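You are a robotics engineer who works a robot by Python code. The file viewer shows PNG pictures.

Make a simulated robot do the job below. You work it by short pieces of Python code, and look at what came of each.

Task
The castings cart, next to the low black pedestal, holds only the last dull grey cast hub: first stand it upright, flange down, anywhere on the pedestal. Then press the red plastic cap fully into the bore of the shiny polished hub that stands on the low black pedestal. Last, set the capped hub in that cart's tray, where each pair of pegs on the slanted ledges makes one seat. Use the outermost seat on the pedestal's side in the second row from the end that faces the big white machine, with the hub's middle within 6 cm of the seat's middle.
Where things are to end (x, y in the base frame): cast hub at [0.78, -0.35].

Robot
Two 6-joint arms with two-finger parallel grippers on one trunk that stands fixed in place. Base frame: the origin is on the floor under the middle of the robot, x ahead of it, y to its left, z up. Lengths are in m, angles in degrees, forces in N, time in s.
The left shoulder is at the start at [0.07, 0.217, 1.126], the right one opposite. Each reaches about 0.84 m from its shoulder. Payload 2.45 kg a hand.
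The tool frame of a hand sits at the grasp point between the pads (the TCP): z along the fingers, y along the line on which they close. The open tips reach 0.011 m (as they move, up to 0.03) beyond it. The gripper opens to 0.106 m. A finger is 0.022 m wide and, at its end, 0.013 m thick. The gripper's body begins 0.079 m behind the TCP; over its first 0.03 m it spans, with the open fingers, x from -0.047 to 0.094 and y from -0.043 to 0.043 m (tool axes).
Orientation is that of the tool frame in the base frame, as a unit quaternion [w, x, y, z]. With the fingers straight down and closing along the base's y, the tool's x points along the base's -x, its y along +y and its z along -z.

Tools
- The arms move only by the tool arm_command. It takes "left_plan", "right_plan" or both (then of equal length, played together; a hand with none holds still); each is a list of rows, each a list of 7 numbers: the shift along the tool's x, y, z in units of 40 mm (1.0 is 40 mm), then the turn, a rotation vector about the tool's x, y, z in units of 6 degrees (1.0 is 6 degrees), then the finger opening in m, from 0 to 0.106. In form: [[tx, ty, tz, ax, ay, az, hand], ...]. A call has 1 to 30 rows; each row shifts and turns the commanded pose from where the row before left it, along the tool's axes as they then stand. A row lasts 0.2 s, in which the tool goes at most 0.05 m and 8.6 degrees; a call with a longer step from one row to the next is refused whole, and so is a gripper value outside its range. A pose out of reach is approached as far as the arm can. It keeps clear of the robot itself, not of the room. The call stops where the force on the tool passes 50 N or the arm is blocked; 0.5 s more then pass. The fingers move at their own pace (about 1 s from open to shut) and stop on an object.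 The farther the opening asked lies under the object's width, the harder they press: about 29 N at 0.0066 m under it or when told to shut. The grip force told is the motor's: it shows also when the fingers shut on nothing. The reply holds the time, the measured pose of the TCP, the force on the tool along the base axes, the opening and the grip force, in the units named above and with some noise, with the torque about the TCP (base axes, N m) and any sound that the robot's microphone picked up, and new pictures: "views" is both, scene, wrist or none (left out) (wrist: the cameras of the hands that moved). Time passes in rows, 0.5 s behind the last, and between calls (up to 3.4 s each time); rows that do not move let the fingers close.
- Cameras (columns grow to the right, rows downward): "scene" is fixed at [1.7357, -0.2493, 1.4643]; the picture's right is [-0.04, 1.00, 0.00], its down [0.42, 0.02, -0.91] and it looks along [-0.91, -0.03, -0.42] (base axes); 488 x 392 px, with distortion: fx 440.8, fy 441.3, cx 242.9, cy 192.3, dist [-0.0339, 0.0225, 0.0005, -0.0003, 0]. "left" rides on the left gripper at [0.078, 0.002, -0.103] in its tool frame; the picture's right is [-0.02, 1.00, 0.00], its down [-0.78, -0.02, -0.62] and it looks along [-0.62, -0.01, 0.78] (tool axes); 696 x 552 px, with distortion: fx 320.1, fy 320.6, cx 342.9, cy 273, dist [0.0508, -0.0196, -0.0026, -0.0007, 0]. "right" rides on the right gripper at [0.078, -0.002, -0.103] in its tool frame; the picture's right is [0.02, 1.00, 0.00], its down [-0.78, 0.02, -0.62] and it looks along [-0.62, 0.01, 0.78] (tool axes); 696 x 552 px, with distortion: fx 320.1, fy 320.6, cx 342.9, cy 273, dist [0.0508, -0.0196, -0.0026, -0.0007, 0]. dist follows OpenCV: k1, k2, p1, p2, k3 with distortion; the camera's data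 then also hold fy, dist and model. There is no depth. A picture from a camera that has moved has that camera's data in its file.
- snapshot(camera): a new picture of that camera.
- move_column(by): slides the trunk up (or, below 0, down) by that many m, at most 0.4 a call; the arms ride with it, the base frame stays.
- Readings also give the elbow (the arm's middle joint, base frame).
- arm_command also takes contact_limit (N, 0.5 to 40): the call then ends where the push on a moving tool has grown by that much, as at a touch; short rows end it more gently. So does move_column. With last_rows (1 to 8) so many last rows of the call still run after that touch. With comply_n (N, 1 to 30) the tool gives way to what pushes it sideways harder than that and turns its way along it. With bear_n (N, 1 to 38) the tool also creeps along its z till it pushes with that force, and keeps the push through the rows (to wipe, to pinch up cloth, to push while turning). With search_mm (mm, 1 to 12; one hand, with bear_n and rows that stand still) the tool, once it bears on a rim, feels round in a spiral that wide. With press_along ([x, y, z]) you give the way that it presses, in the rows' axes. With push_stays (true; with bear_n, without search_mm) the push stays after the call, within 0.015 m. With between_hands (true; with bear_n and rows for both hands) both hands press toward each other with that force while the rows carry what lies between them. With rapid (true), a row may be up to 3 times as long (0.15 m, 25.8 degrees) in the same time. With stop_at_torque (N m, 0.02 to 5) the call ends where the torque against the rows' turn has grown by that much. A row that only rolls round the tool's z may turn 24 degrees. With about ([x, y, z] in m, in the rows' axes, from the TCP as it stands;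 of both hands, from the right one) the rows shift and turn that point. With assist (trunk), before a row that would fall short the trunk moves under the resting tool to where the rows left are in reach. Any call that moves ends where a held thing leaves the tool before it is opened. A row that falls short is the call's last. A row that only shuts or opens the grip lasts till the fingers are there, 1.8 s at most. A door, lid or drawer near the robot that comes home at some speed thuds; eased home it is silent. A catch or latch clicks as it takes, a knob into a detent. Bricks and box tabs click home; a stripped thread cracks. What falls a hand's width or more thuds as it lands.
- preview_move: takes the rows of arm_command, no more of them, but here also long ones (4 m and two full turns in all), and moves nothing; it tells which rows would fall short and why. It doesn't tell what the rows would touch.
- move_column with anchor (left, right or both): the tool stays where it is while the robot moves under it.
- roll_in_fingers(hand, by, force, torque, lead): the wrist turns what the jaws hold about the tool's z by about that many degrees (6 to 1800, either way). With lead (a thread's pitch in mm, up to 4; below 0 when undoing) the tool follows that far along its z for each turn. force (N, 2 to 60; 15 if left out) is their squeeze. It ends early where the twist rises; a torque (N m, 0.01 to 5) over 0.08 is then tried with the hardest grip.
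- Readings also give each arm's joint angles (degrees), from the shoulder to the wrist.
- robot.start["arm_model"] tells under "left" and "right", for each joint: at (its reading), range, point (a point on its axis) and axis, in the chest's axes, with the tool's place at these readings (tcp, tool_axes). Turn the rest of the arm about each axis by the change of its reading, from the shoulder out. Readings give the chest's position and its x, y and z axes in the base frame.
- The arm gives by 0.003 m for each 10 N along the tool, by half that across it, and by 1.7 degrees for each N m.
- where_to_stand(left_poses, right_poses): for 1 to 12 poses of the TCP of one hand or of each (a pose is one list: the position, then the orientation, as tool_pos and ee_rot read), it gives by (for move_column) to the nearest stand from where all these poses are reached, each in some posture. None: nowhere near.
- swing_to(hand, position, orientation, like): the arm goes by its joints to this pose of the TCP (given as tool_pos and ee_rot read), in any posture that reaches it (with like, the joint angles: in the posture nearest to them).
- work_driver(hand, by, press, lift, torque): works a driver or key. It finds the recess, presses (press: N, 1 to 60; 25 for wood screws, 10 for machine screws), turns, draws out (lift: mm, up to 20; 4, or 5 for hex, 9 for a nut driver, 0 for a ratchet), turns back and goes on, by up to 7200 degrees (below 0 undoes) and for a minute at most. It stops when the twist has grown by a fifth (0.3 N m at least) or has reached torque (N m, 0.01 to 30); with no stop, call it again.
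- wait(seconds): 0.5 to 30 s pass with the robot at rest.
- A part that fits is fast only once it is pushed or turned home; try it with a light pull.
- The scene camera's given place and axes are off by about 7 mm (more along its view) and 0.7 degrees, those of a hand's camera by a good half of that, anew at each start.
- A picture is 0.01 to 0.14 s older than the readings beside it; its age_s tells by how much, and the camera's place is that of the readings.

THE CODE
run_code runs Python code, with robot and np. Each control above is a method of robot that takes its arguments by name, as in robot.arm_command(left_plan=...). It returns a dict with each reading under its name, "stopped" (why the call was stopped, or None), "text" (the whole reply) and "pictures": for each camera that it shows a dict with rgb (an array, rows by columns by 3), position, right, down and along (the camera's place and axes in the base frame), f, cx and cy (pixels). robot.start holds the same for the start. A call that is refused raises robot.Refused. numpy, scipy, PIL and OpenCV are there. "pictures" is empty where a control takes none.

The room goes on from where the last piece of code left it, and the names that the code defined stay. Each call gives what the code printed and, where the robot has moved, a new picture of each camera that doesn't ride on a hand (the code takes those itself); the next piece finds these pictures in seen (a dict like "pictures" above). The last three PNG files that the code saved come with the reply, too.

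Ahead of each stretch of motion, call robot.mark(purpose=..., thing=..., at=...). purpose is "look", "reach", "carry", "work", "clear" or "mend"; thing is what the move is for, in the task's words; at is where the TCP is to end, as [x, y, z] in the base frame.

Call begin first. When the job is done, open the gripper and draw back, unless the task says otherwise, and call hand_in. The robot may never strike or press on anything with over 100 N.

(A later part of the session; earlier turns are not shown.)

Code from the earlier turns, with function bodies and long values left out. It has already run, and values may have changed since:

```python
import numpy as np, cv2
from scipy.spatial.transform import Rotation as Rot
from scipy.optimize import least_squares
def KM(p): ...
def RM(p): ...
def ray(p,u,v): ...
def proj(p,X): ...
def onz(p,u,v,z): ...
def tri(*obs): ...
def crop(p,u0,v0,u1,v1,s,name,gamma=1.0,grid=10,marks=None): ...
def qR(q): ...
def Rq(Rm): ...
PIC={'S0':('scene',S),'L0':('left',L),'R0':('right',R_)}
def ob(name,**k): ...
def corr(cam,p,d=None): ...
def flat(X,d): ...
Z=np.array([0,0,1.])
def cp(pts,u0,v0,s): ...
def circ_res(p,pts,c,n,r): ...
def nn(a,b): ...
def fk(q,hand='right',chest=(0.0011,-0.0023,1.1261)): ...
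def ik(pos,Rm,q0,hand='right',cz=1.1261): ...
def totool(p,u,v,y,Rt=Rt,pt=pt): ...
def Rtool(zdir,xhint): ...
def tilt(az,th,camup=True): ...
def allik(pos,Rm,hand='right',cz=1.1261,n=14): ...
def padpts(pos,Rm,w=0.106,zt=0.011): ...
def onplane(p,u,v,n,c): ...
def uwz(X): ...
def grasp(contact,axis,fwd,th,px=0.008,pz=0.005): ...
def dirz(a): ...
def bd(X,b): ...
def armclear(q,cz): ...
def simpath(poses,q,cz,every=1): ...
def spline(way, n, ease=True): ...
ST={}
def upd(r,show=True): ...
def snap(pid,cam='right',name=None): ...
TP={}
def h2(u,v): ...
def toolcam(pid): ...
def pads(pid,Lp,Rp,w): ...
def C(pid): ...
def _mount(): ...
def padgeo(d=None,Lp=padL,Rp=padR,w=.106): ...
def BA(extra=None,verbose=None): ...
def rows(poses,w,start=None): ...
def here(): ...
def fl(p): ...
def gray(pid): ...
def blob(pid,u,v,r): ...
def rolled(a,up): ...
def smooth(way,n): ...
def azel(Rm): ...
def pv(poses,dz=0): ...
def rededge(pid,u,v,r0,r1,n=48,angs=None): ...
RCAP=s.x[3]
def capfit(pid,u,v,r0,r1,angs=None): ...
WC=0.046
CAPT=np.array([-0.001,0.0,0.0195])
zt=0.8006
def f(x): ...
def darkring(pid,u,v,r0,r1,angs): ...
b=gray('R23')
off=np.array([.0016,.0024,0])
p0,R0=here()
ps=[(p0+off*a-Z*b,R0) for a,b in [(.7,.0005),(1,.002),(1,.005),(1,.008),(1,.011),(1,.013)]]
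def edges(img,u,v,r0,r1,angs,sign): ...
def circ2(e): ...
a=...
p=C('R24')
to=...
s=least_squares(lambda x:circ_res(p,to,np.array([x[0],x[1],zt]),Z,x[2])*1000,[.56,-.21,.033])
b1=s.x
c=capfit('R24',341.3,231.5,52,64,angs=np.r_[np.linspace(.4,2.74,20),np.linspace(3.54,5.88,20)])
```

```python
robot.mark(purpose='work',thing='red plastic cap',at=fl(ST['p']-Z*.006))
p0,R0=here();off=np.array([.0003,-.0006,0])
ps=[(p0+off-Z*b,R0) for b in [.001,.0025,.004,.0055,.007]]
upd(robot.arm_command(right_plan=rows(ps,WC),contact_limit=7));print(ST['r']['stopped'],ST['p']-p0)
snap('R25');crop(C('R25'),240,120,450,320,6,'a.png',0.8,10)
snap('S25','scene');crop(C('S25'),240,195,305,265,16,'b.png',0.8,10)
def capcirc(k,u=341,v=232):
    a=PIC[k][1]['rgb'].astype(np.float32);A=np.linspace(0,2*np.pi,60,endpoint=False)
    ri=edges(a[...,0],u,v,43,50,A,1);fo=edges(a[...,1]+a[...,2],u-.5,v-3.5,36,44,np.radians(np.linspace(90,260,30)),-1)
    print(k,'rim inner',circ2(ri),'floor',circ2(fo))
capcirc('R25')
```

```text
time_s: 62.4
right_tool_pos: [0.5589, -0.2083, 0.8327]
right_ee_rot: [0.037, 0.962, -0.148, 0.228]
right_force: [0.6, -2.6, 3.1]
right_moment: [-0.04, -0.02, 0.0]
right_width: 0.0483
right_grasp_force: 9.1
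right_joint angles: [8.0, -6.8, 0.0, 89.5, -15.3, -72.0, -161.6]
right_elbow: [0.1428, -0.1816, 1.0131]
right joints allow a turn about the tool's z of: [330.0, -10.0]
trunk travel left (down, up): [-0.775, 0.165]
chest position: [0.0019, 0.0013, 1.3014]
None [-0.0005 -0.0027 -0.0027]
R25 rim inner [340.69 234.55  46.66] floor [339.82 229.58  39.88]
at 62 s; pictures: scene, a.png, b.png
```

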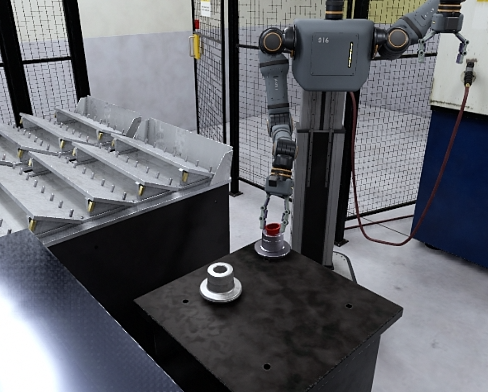

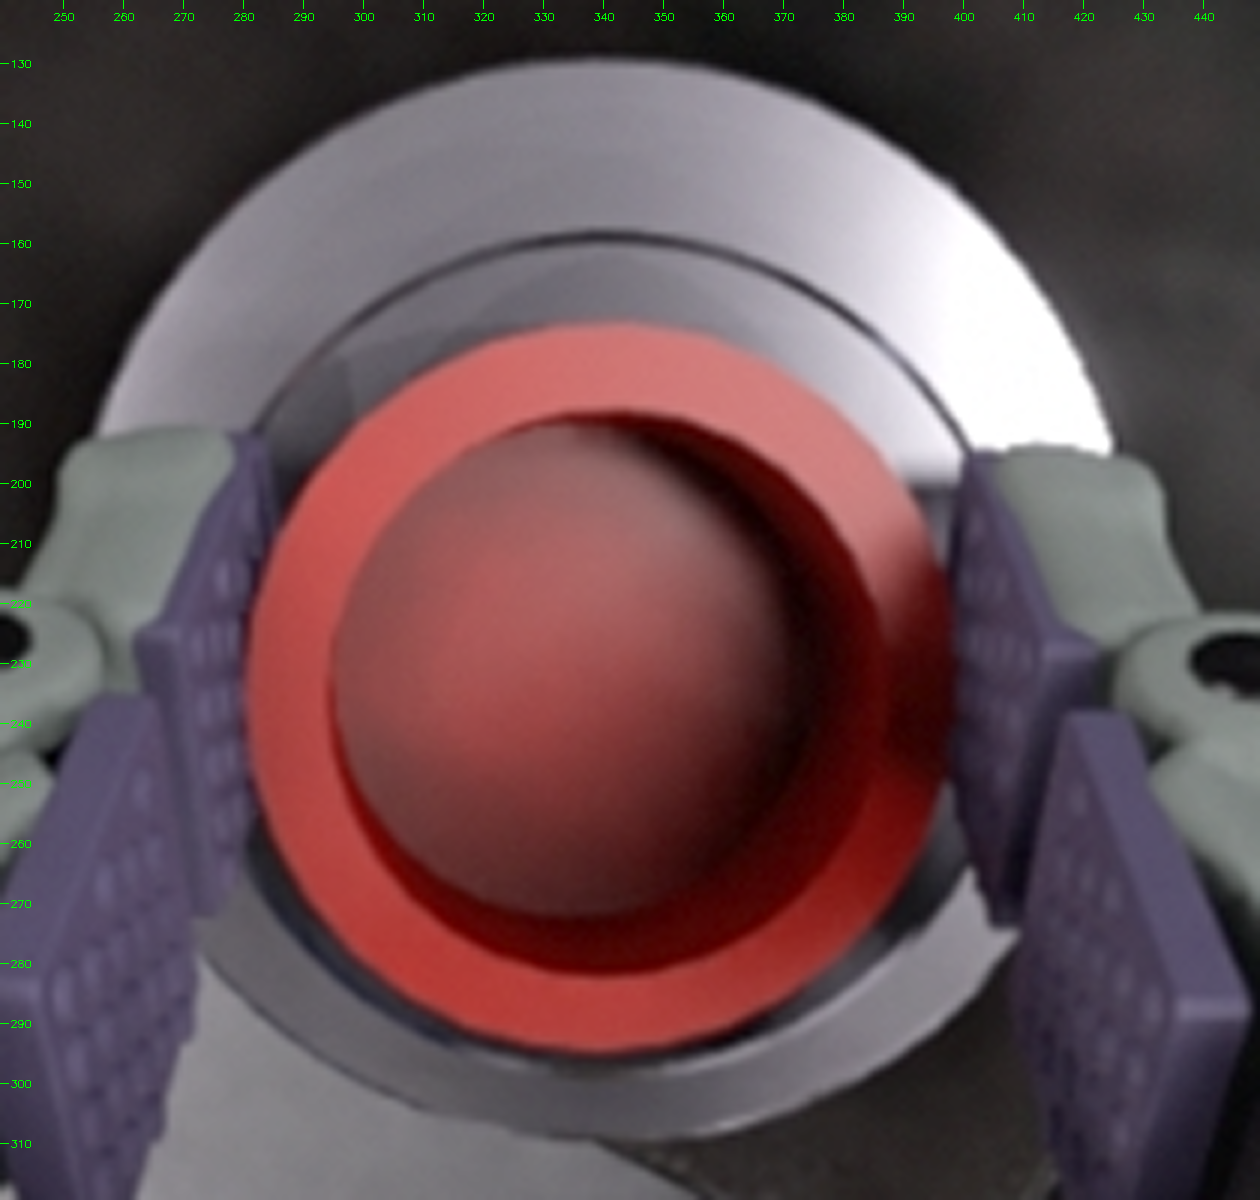

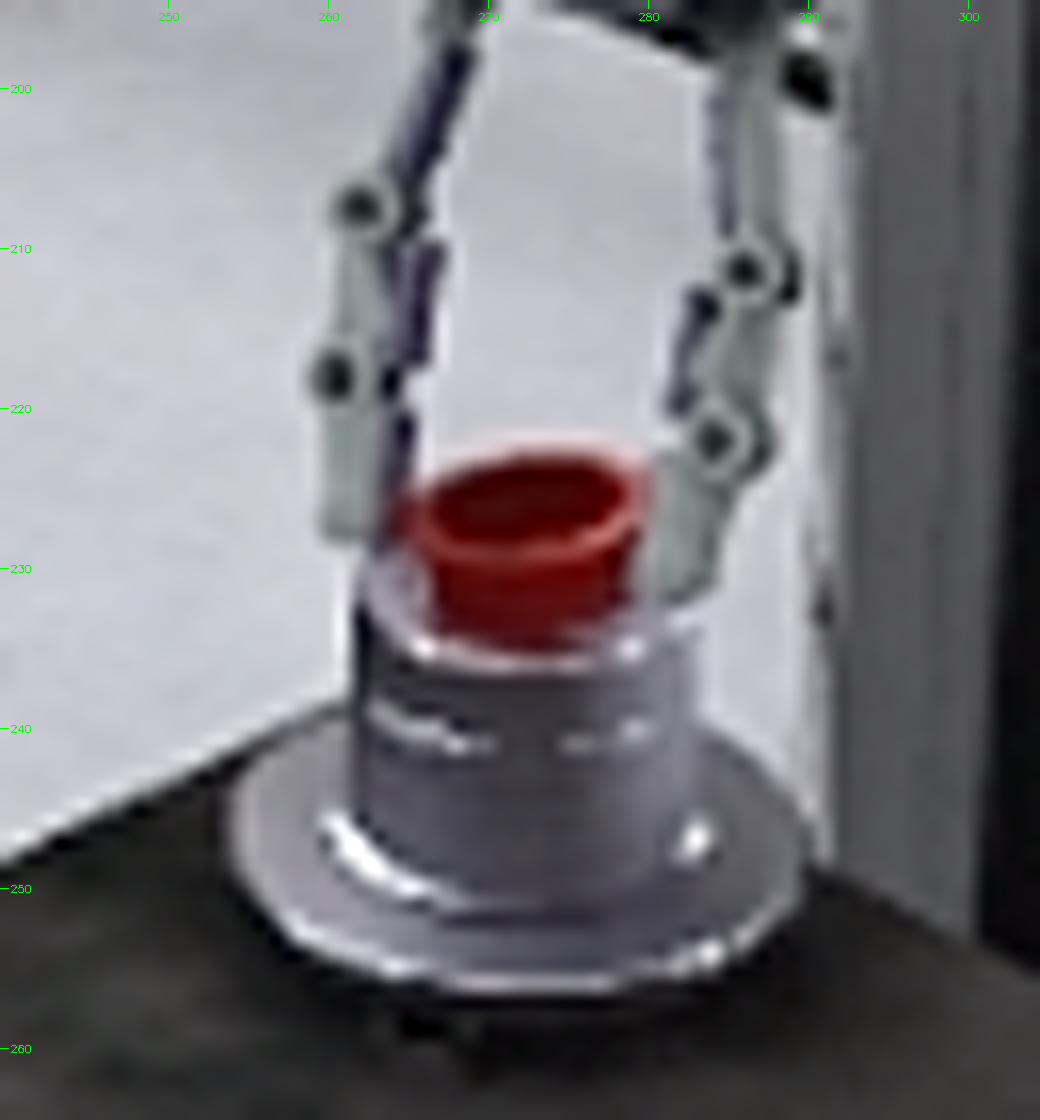

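```python
def fitcap(pid,ro,ri,fo,c0,dims=None):
    p=C(pid)
    def f(x):
        n=np.array([x[3],x[4],1.]);n/=np.linalg.norm(n);c=x[:3];d=dims if dims is not None else x[5:]
        return np.r_[circ_res(p,ro,c,n,RCAP),circ_res(p,ri,c,n,d[0]),circ_res(p,fo,c-n*.017,n,d[1])]*1000
    s=least_squares(f,list(c0)+[0,0]+([] if dims is not None else [.0197,.019]),loss='soft_l1',f_scale=.15);return s.x,np.abs(s.fun).mean()
def autocap(k,c2,f2,fang):
    a=PIC[k][1]['rgb'].astype(np.float32);A=np.linspace(0,2*np.pi,60,endpoint=False)
    ro=rededge(k,*c2,52,64,angs=np.r_[np.linspace(.5,2.64,20),np.linspace(3.64,5.78,20)])
    return ro,edges(a[...,0],*c2,43,50,A,1),edges(a[...,1]+a[...,2],*f2,36,44,np.radians(fang),-1)
for k in ['R20','R23','R24']:
    x,e=fitcap(k,*autocap(k,(341,232),(340.5,228.5),np.linspace(60,270,40)),TP[k][0]+TP[k][1]@CAPT);print(k,x.round(4),e)
    if k=='R20': DIM=x[5:]
fo=cp([(335,680),(352,765),(400,845),(480,900),(570,917),(660,903),(740,855),(790,785),(520,432),(570,422)],240,120,6)
ro,ri,_=autocap('R25',(340.7,234),(335,232),np.linspace(60,270,40))
x,e=fitcap('R25',ro,ri,fo,ST['p']+ST['R']@CAPT,DIM);print(x.round(4),e)
p=C('R25')
to=cp([(252,428),(335,322),(455,254),(605,229),(765,260),(888,345),(972,452),(250,865),(320,955),(450,1048),(600,1078),(780,1040),(900,950),(965,875)],240,120,6)
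s=least_squares(lambda x:circ_res(p,to,np.array([x[0],x[1],x[2]]),Z,.0326)*1000,[.56,-.21,.8]);print('top',s.x.round(4),np.abs(s.fun).max());b1=s.x
n=np.array([x[3],x[4],1.]);n/=np.linalg.norm(n);bot=x[:3]-n*.019
print('tilt',np.degrees(np.arccos(n[2])),'rim-hub',((x[:3]-b1)*1e3).round(1),'bottom-hub',((bot-b1)*1e3).round(1))
```

```text
R20 [ 0.7421 -0.095   0.7501 -0.0268 -0.0356  0.0196  0.0186] 0.09566436174286556
R23 [ 0.5635 -0.2115  0.8244 -0.0022 -0.0144  0.0198  0.0191] 0.10194538669801308
R24 [ 0.5643 -0.2099  0.8179 -0.039  -0.0279  0.0197  0.019 ] 0.08898610200474852
[ 0.5634 -0.21    0.8162 -0.0338 -0.1545] 0.1274300752507071
top [ 0.5641 -0.2098  0.7998] 0.3901480806336455
tilt 8.984677635580532 rim-hub [-0.7 -0.2 16.4] bottom-hub [-0.1  2.7 -2.4]
at 62 s; pictures: none, as the robot has not moved
```

```python
robot.mark(purpose='mend',thing='red plastic cap',at=fl(ST['p']+np.array([0,-.003,-.002])))
p0,R0=here()
ps=[(p0+np.array([.0001*i,-.0011*i,u]),R0) for i,u in [(1,.0012),(2,.0015),(3,.0015)]]
upd(robot.arm_command(right_plan=rows(ps+[ps[-1]]*2,WC),contact_limit=8));print(ST['r']['stopped'],ST['p']-p0)
snap('R26');crop(C('R26'),240,120,450,320,6,'a.png',0.8,10)
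snap('S26','scene');crop(C('S26'),240,195,305,265,16,'b.png',0.8,10)
```

```text
time_s: 63.6
right_tool_pos: [0.5585, -0.21, 0.8312]
right_ee_rot: [0.035, 0.962, -0.147, 0.228]
right_force: [0.0, 0.0, 2.4]
right_mean force: [-0.06, 0.8, 1.57]
right_moment: [0.08, 0.01, -0.02]
right_width: 0.0483
right_grasp_force: 8.8
right_joint angles: [8.0, -6.2, 0.0, 89.6, -14.4, -72.2, -161.6]
right_elbow: [0.1408, -0.1836, 1.0128]
right joints allow a turn about the tool's z of: [330.0, -10.0]
trunk travel left (down, up): [-0.775, 0.165]
chest position: [0.0024, 0.0021, 1.3022]
None [-0.0004 -0.0017 -0.0015]
at 64 s; pictures: scene, a.png, b.png
```

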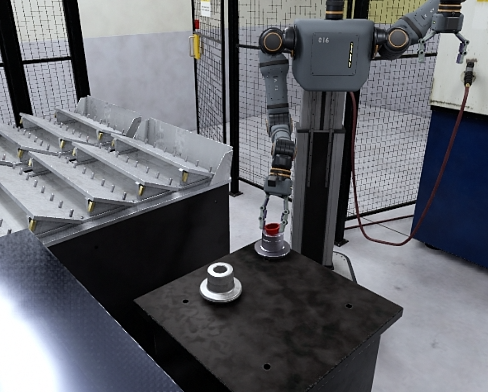

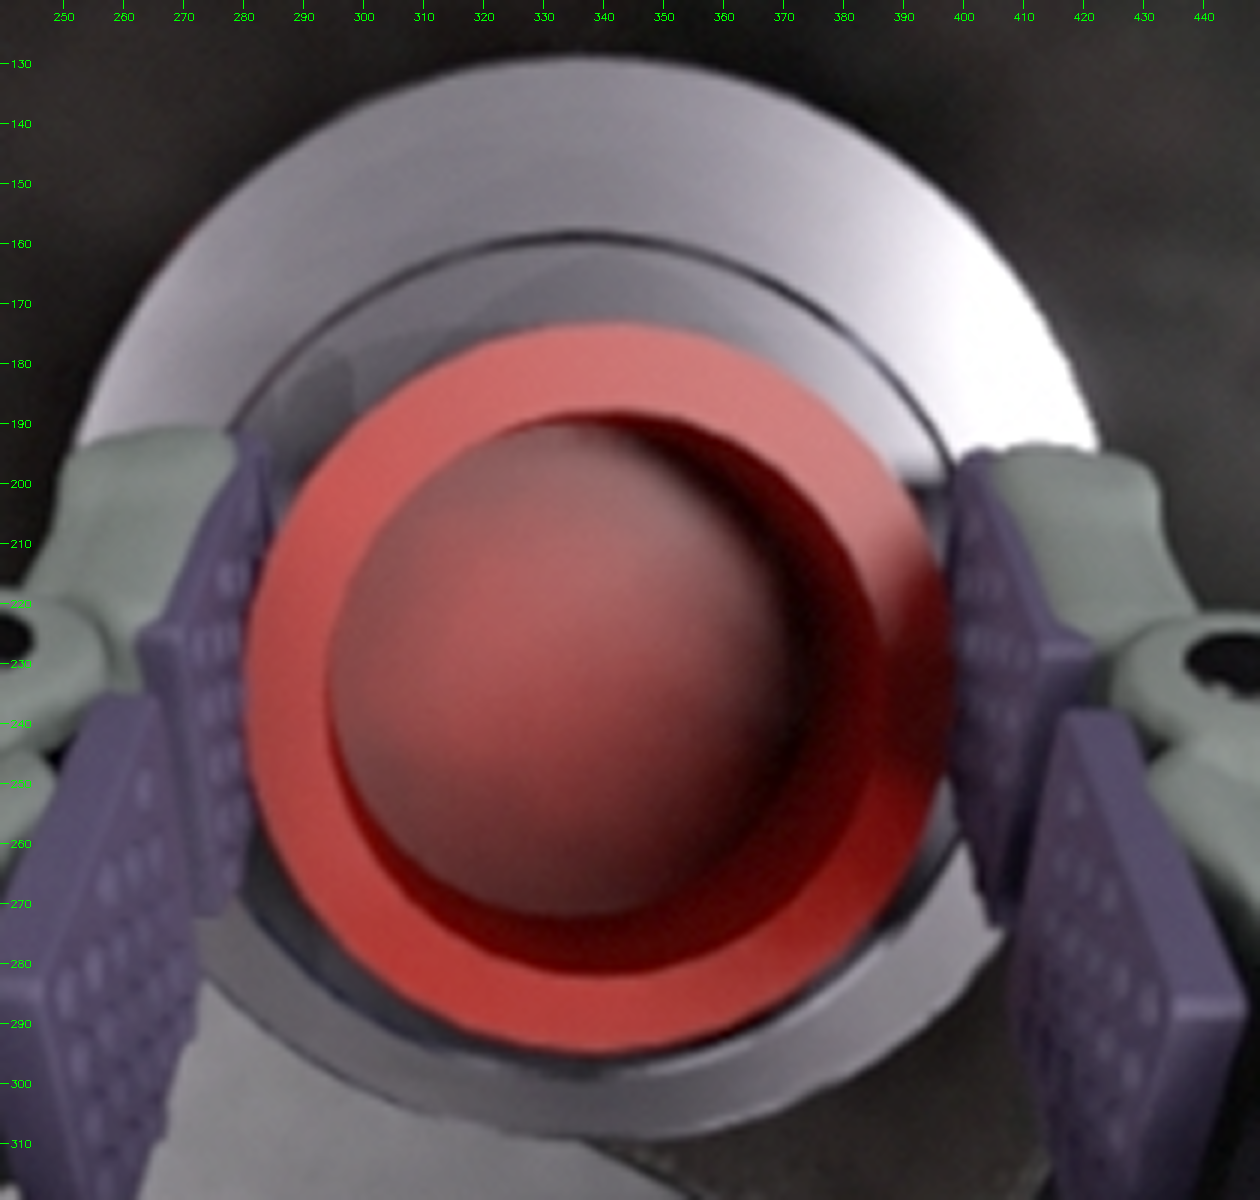

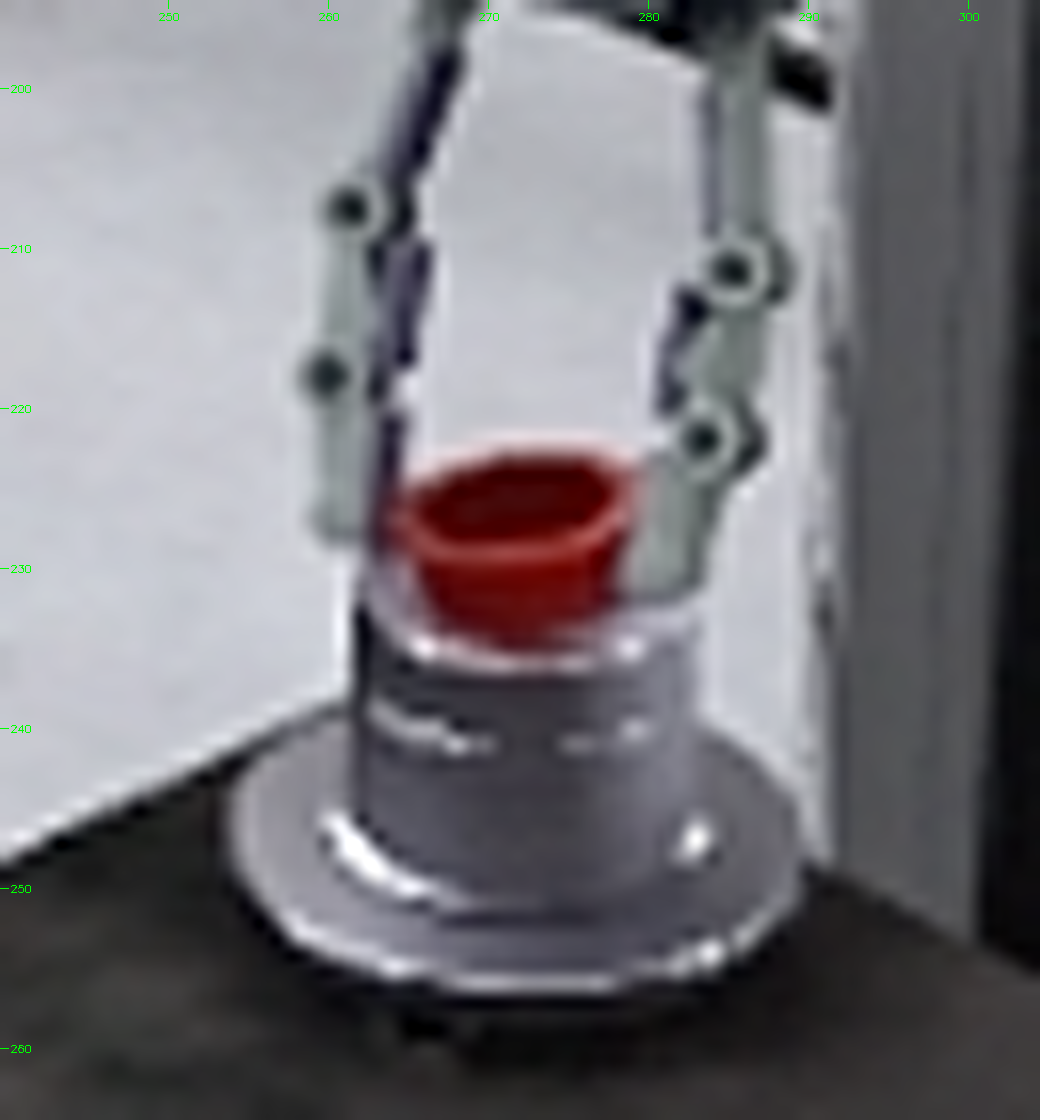

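```python
p0,R0=here()
ps=[(p0+np.array([0,-.0008*i,0]),R0) for i in (1,2)]
upd(robot.arm_command(right_plan=rows(ps+[ps[-1]]*2,WC),contact_limit=8));print(ST['r']['stopped'],ST['p']-p0)
snap('R27');crop(C('R27'),240,120,450,320,6,'a.png',0.8,10)
snap('S27','scene');crop(C('S27'),240,195,305,265,16,'b.png',0.8,10)
```

```text
time_s: 64.6
right_tool_pos: [0.5581, -0.2096, 0.8324]
right_ee_rot: [0.035, 0.962, -0.148, 0.227]
right_force: [-1.0, 3.5, 0.4]
right_mean force: [-0.16, 1.48, 0.23]
right_moment: [0.12, 0.03, 0.03]
right_width: 0.0483
right_grasp_force: 8.5
right_joint angles: [8.1, -6.0, 0.0, 89.6, -14.1, -72.4, -161.7]
right_elbow: [0.1395, -0.1853, 1.012]
right joints allow a turn about the tool's z of: [330.0, -10.0]
trunk travel left (down, up): [-0.775, 0.165]
chest position: [0.0024, 0.0025, 1.3022]
None [-0.0004  0.0004  0.0012]
at 65 s; pictures: scene, a.png, b.png
```

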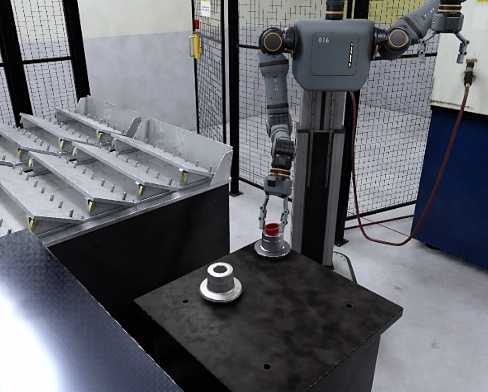

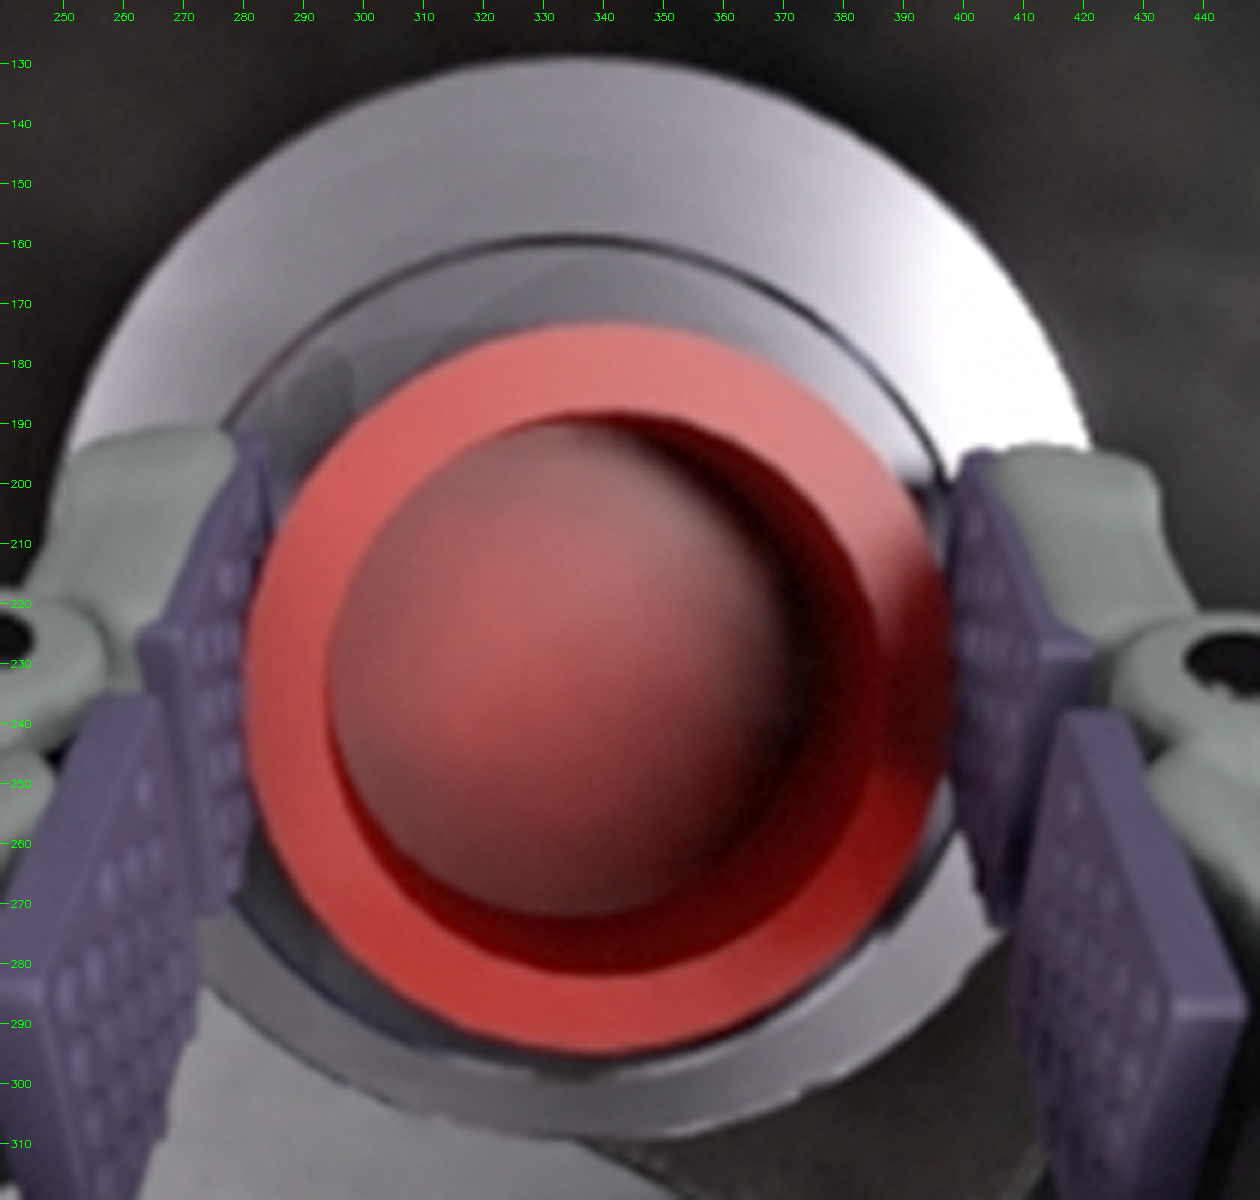

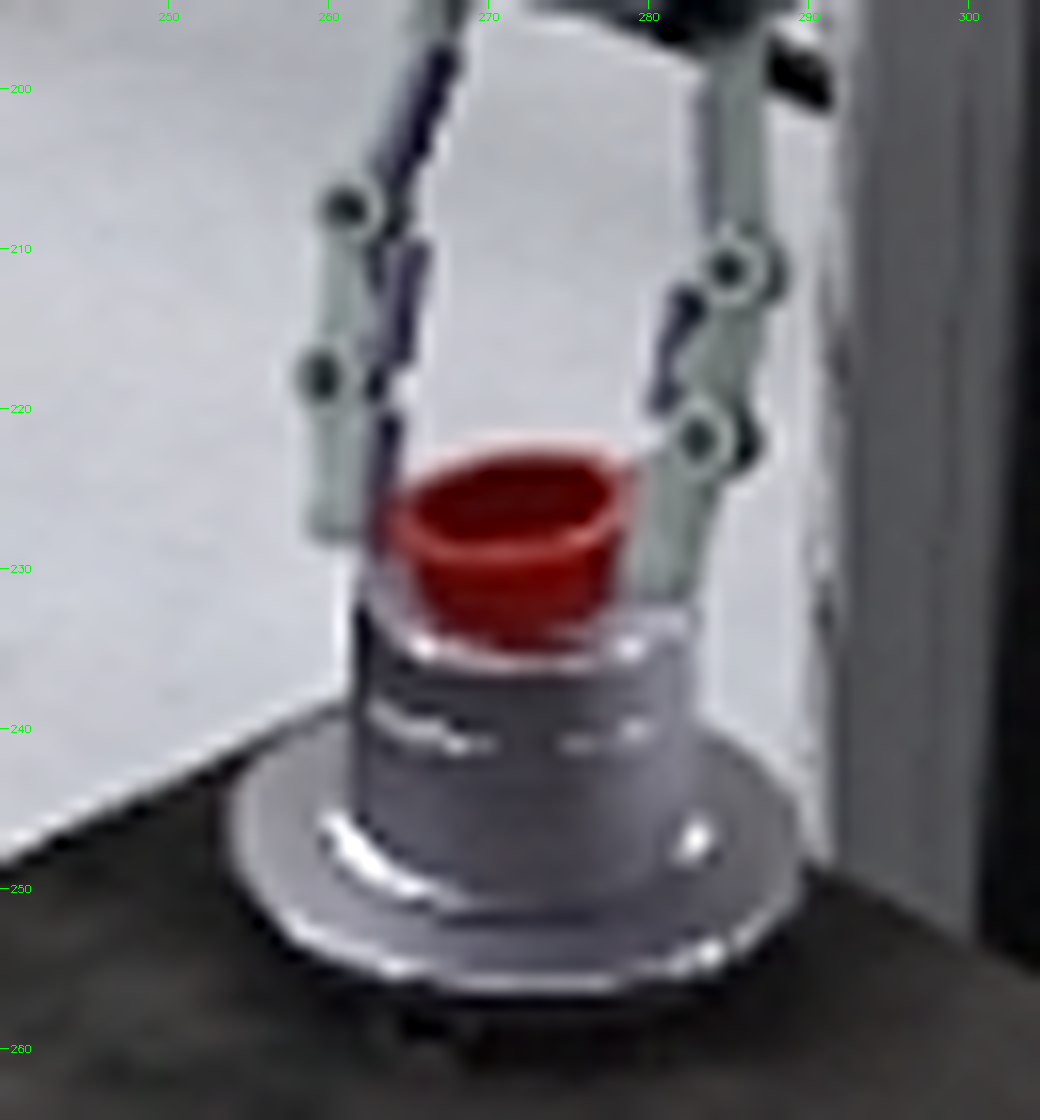

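```python
p0,R0=here();c=p0+R0@np.array([-.0025,0,.018]);piv=c+np.array([-.003,-.018,-.016])
ax=np.array([-.98,.19,0])
def tip(a):
    Rr=Rot.from_rotvec(ax*np.radians(a)).as_matrix();return (piv+Rr@(p0-piv),Rr@R0)
ps=[tip(a) for a in (1,2.5,4,5.3,6)]
t=robot.preview_move(right_plan=rows(ps,WC))['text'];print(t,ps[-1][0]-p0)
if t.startswith('every'):
    upd(robot.arm_command(right_plan=rows(ps+[ps[-1]]*2,WC),contact_limit=7));print(ST['r']['stopped'],ST['p']-p0,np.degrees(Rot.from_matrix(ST['R']@R0.T).as_rotvec()))
    snap('R28');crop(C('R28'),240,120,450,320,6,'a.png',0.8,10)
    snap('S28','scene');crop(C('S28'),240,195,305,265,16,'b.png',0.8,10)
```

```text
every row is in reach [ 0.0006401   0.00330156 -0.00215395]
time_s: 66.1
right_tool_pos: [0.5587, -0.209, 0.8327]
right_ee_rot: [0.059, 0.962, -0.142, 0.227]
right_force: [-1.1, 0.6, 2.3]
right_moment: [0.09, -0.06, 0.03]
right_width: 0.0483
right_grasp_force: 8.5
right_joint angles: [8.5, -7.9, 0.0, 88.9, -18.6, -72.4, -162.1]
right_elbow: [0.142, -0.1779, 1.0125]
right joints allow a turn about the tool's z of: [330.0, -10.0]
trunk travel left (down, up): [-0.775, 0.165]
chest position: [0.0021, 0.002, 1.3021]
stopped in row 5 (right hand): the force on the tool changed by as much as was asked; the commanded pose now lies on the row's line, as far along as the tool got
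stopped in row 5 (right hand): the force on the tool changed by as much as was asked; the commanded pose now lies on the row's line, as far along as the tool got [0.0006 0.0006 0.0003] [-2.80104102  0.43098226  0.03711809]
at 66 s; pictures: scene, a.png, b.png
```

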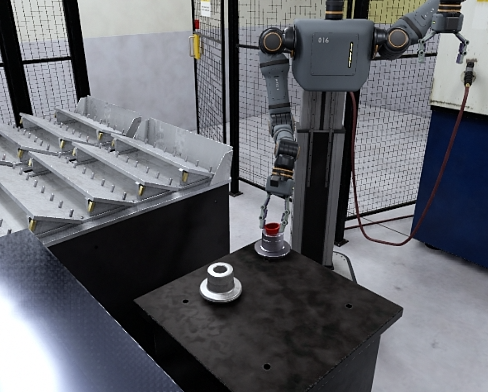

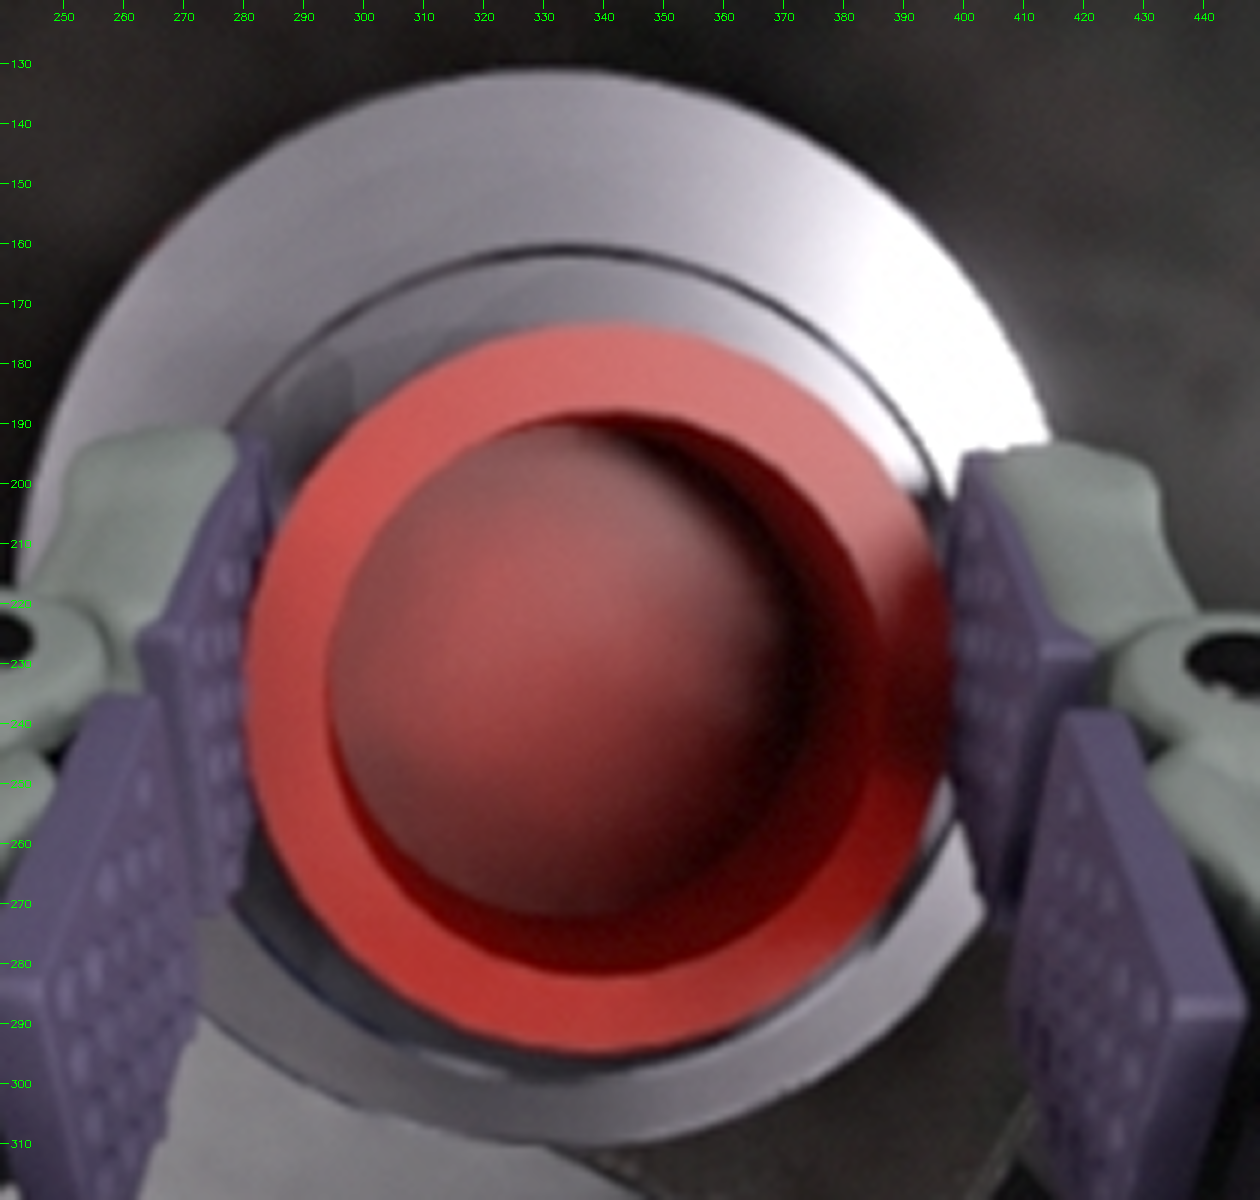

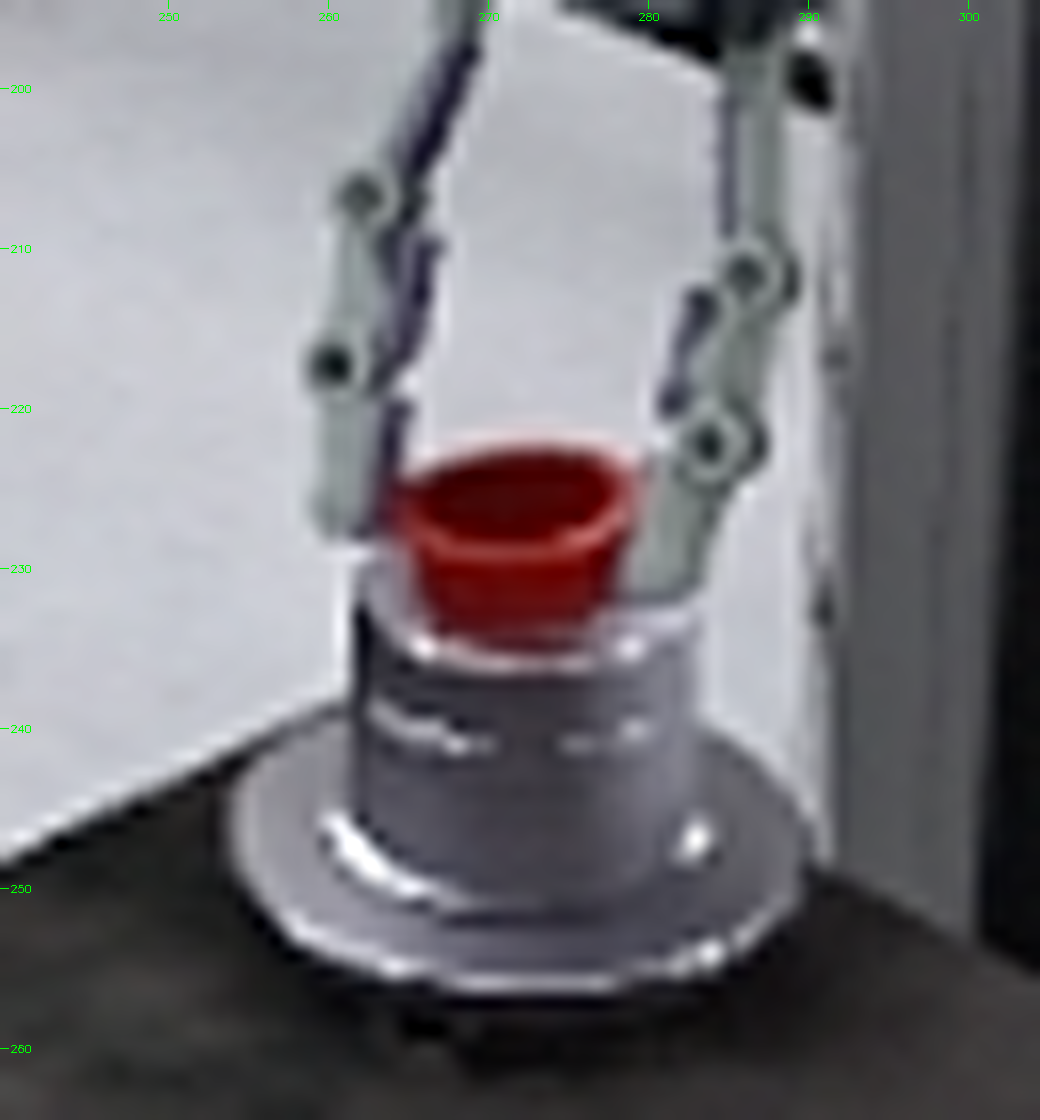

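```python
robot.mark(purpose='clear',thing='red plastic cap',at=fl(ST['p']))
upd(robot.arm_command(right_plan=[[0,0,0,0,0,0,.062]]))
snap('R29');crop(C('R29'),240,120,450,320,6,'a.png',0.8,10)
snap('S29','scene');crop(C('S29'),240,195,305,265,16,'b.png',0.8,10)
```

```text
time_s: 66.8
right_tool_pos: [0.5598, -0.2094, 0.8321]
right_ee_rot: [0.064, 0.962, -0.141, 0.227]
right_force: [-0.2, 0.4, -0.5]
right_mean force: [-0.19, -0.05, 1.1]
right_moment: [0.0, 0.0, 0.04]
right_width: 0.0614
right_grasp_force: 0.0
right_joint angles: [8.4, -8.2, 0.0, 88.7, -19.5, -72.2, -162.1]
right_elbow: [0.1406, -0.1756, 1.0134]
right joints allow a turn about the tool's z of: [330.0, -10.0]
trunk travel left (down, up): [-0.775, 0.165]
chest position: [0.0028, 0.0019, 1.3022]
at 67 s; pictures: scene, a.png, b.png
```

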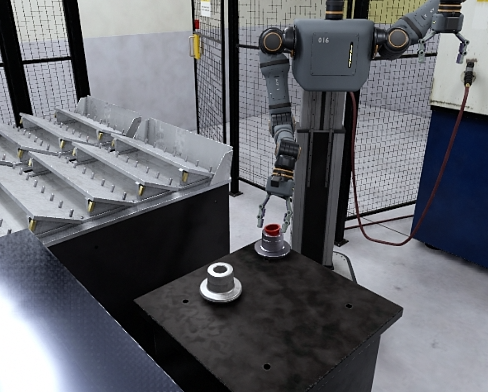

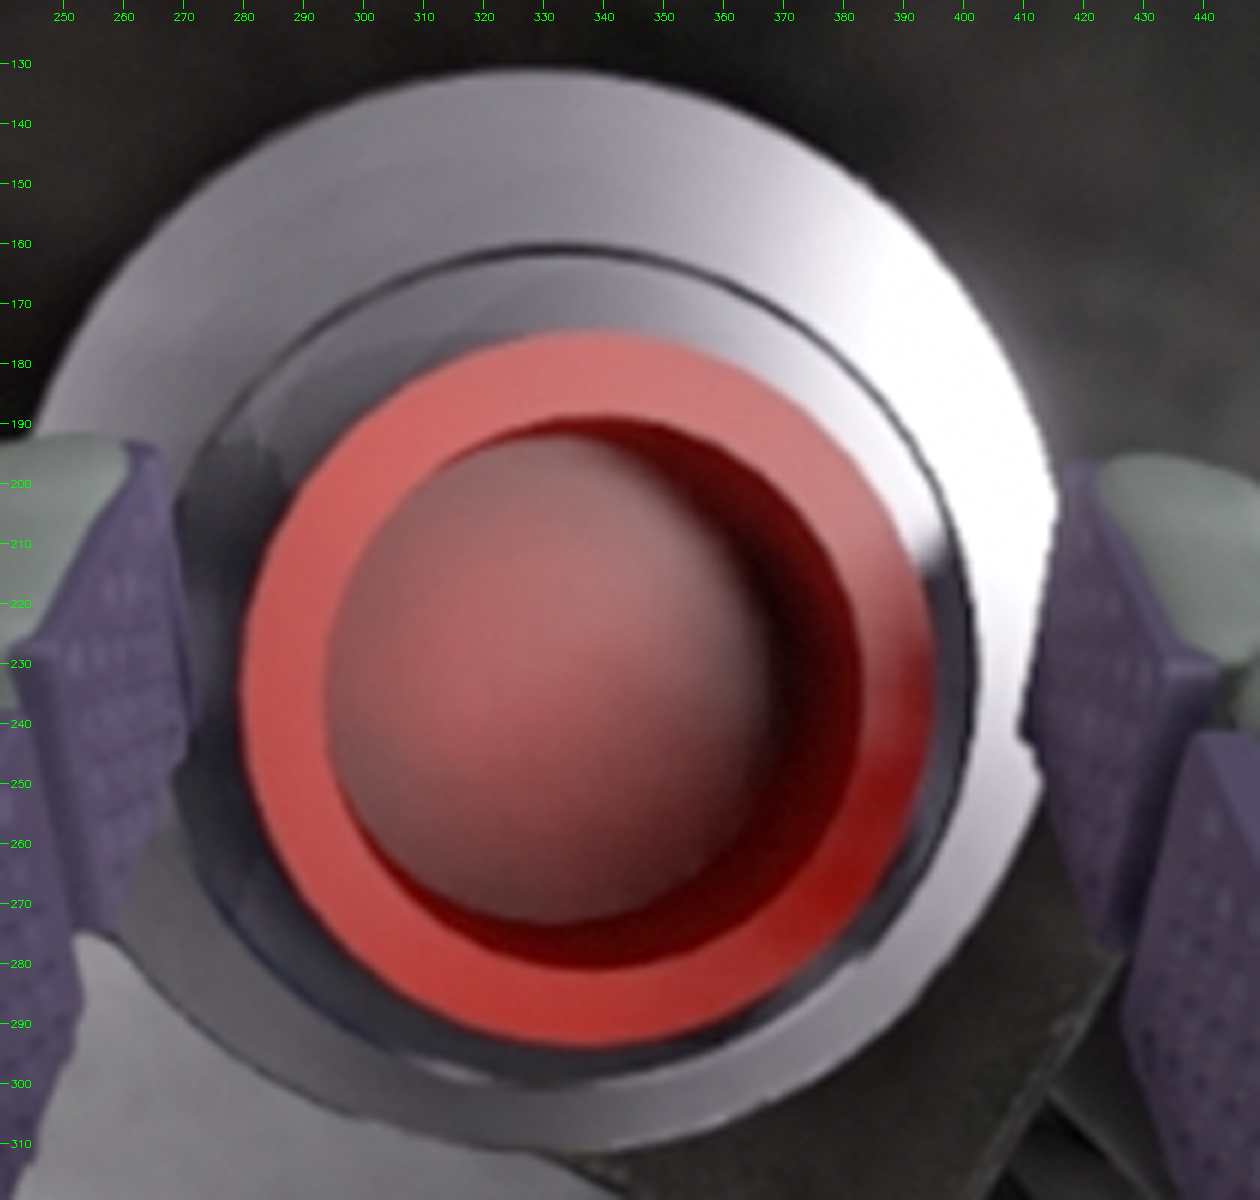

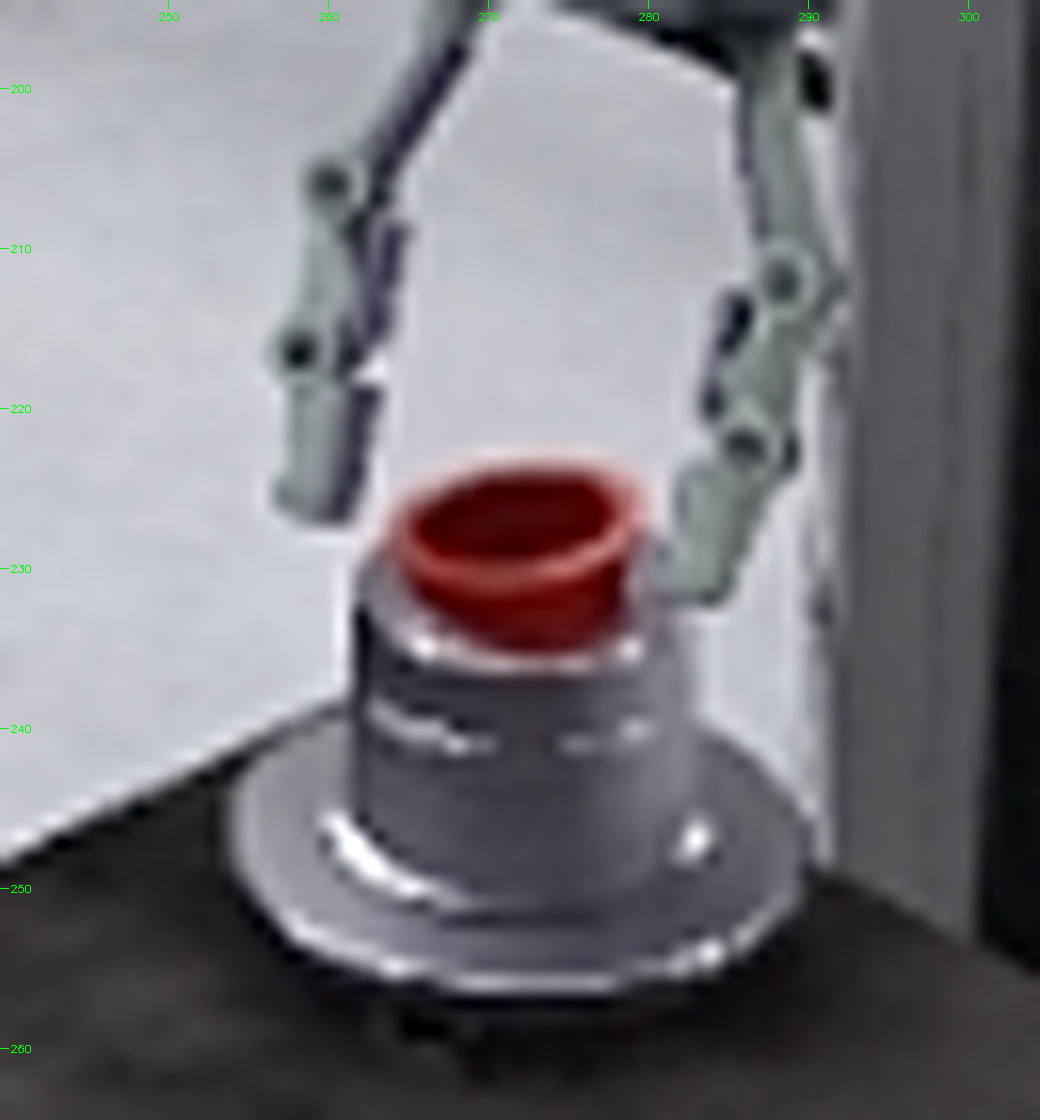

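```python
def report(k,ro,ri,fo,to):
    p=C(k)
    s=least_squares(lambda x:circ_res(p,to,x,Z,.0326)*1000,[.56,-.21,.8]);b1=s.x
    x,e=fitcap(k,ro,ri,fo,b1+Z*.014,[.0197,.019])
    n=np.array([x[3],x[4],1.]);n/=np.linalg.norm(n);bot=x[:3]-n*.019
    print(k,'hub',b1.round(4),np.abs(s.fun).max().round(2),'n',n.round(3),'tilt %.1f'%np.degrees(np.arccos(n[2])),'rim-hub',((x[:3]-b1)*1e3).round(1),'bottom-hub',((bot-b1)*1e3).round(1),'res %.2f'%e)
    return b1,x[:3],n
a=PIC['R29'][1]['rgb'].astype(np.float32);A=np.linspace(0,2*np.pi,60,endpoint=False)
ro=rededge('R29',337.5,234,52,65);ri=edges(a[...,0],338,234.5,42,49,A,1)
fo=cp([(345,795),(400,872),(470,912),(545,925),(630,910),(700,870),(460,458),(540,434),(600,445)],240,120,6)
to=cp([(178,495),(240,392),(340,305),(450,256),(560,241),(720,275),(860,375),(950,520),(979,670),(955,830),(870,960),(740,1050),(570,1090),(420,1062),(290,985),(195,870)],240,120,6)
hb,rc,nc=report('R29',ro,ri,fo,to)
print('rim in tool',ST['R'].T@(rc-ST['p']),azel(ST['R']))
```

```text
R29 hub [ 0.5659 -0.2084  0.7999] 0.45 n [-0.01  -0.153  0.988] tilt 8.8 rim-hub [-0.4 -1.8 12.8] bottom-hub [-0.2  1.1 -5.9] res 0.07
rim in tool [-0.00377126 -0.00209477  0.01977554] (np.float64(-24.08362822473372), np.float64(27.270209080693714), np.float64(3.3861969602315205))
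at 67 s; pictures: none, as the robot has not moved
```

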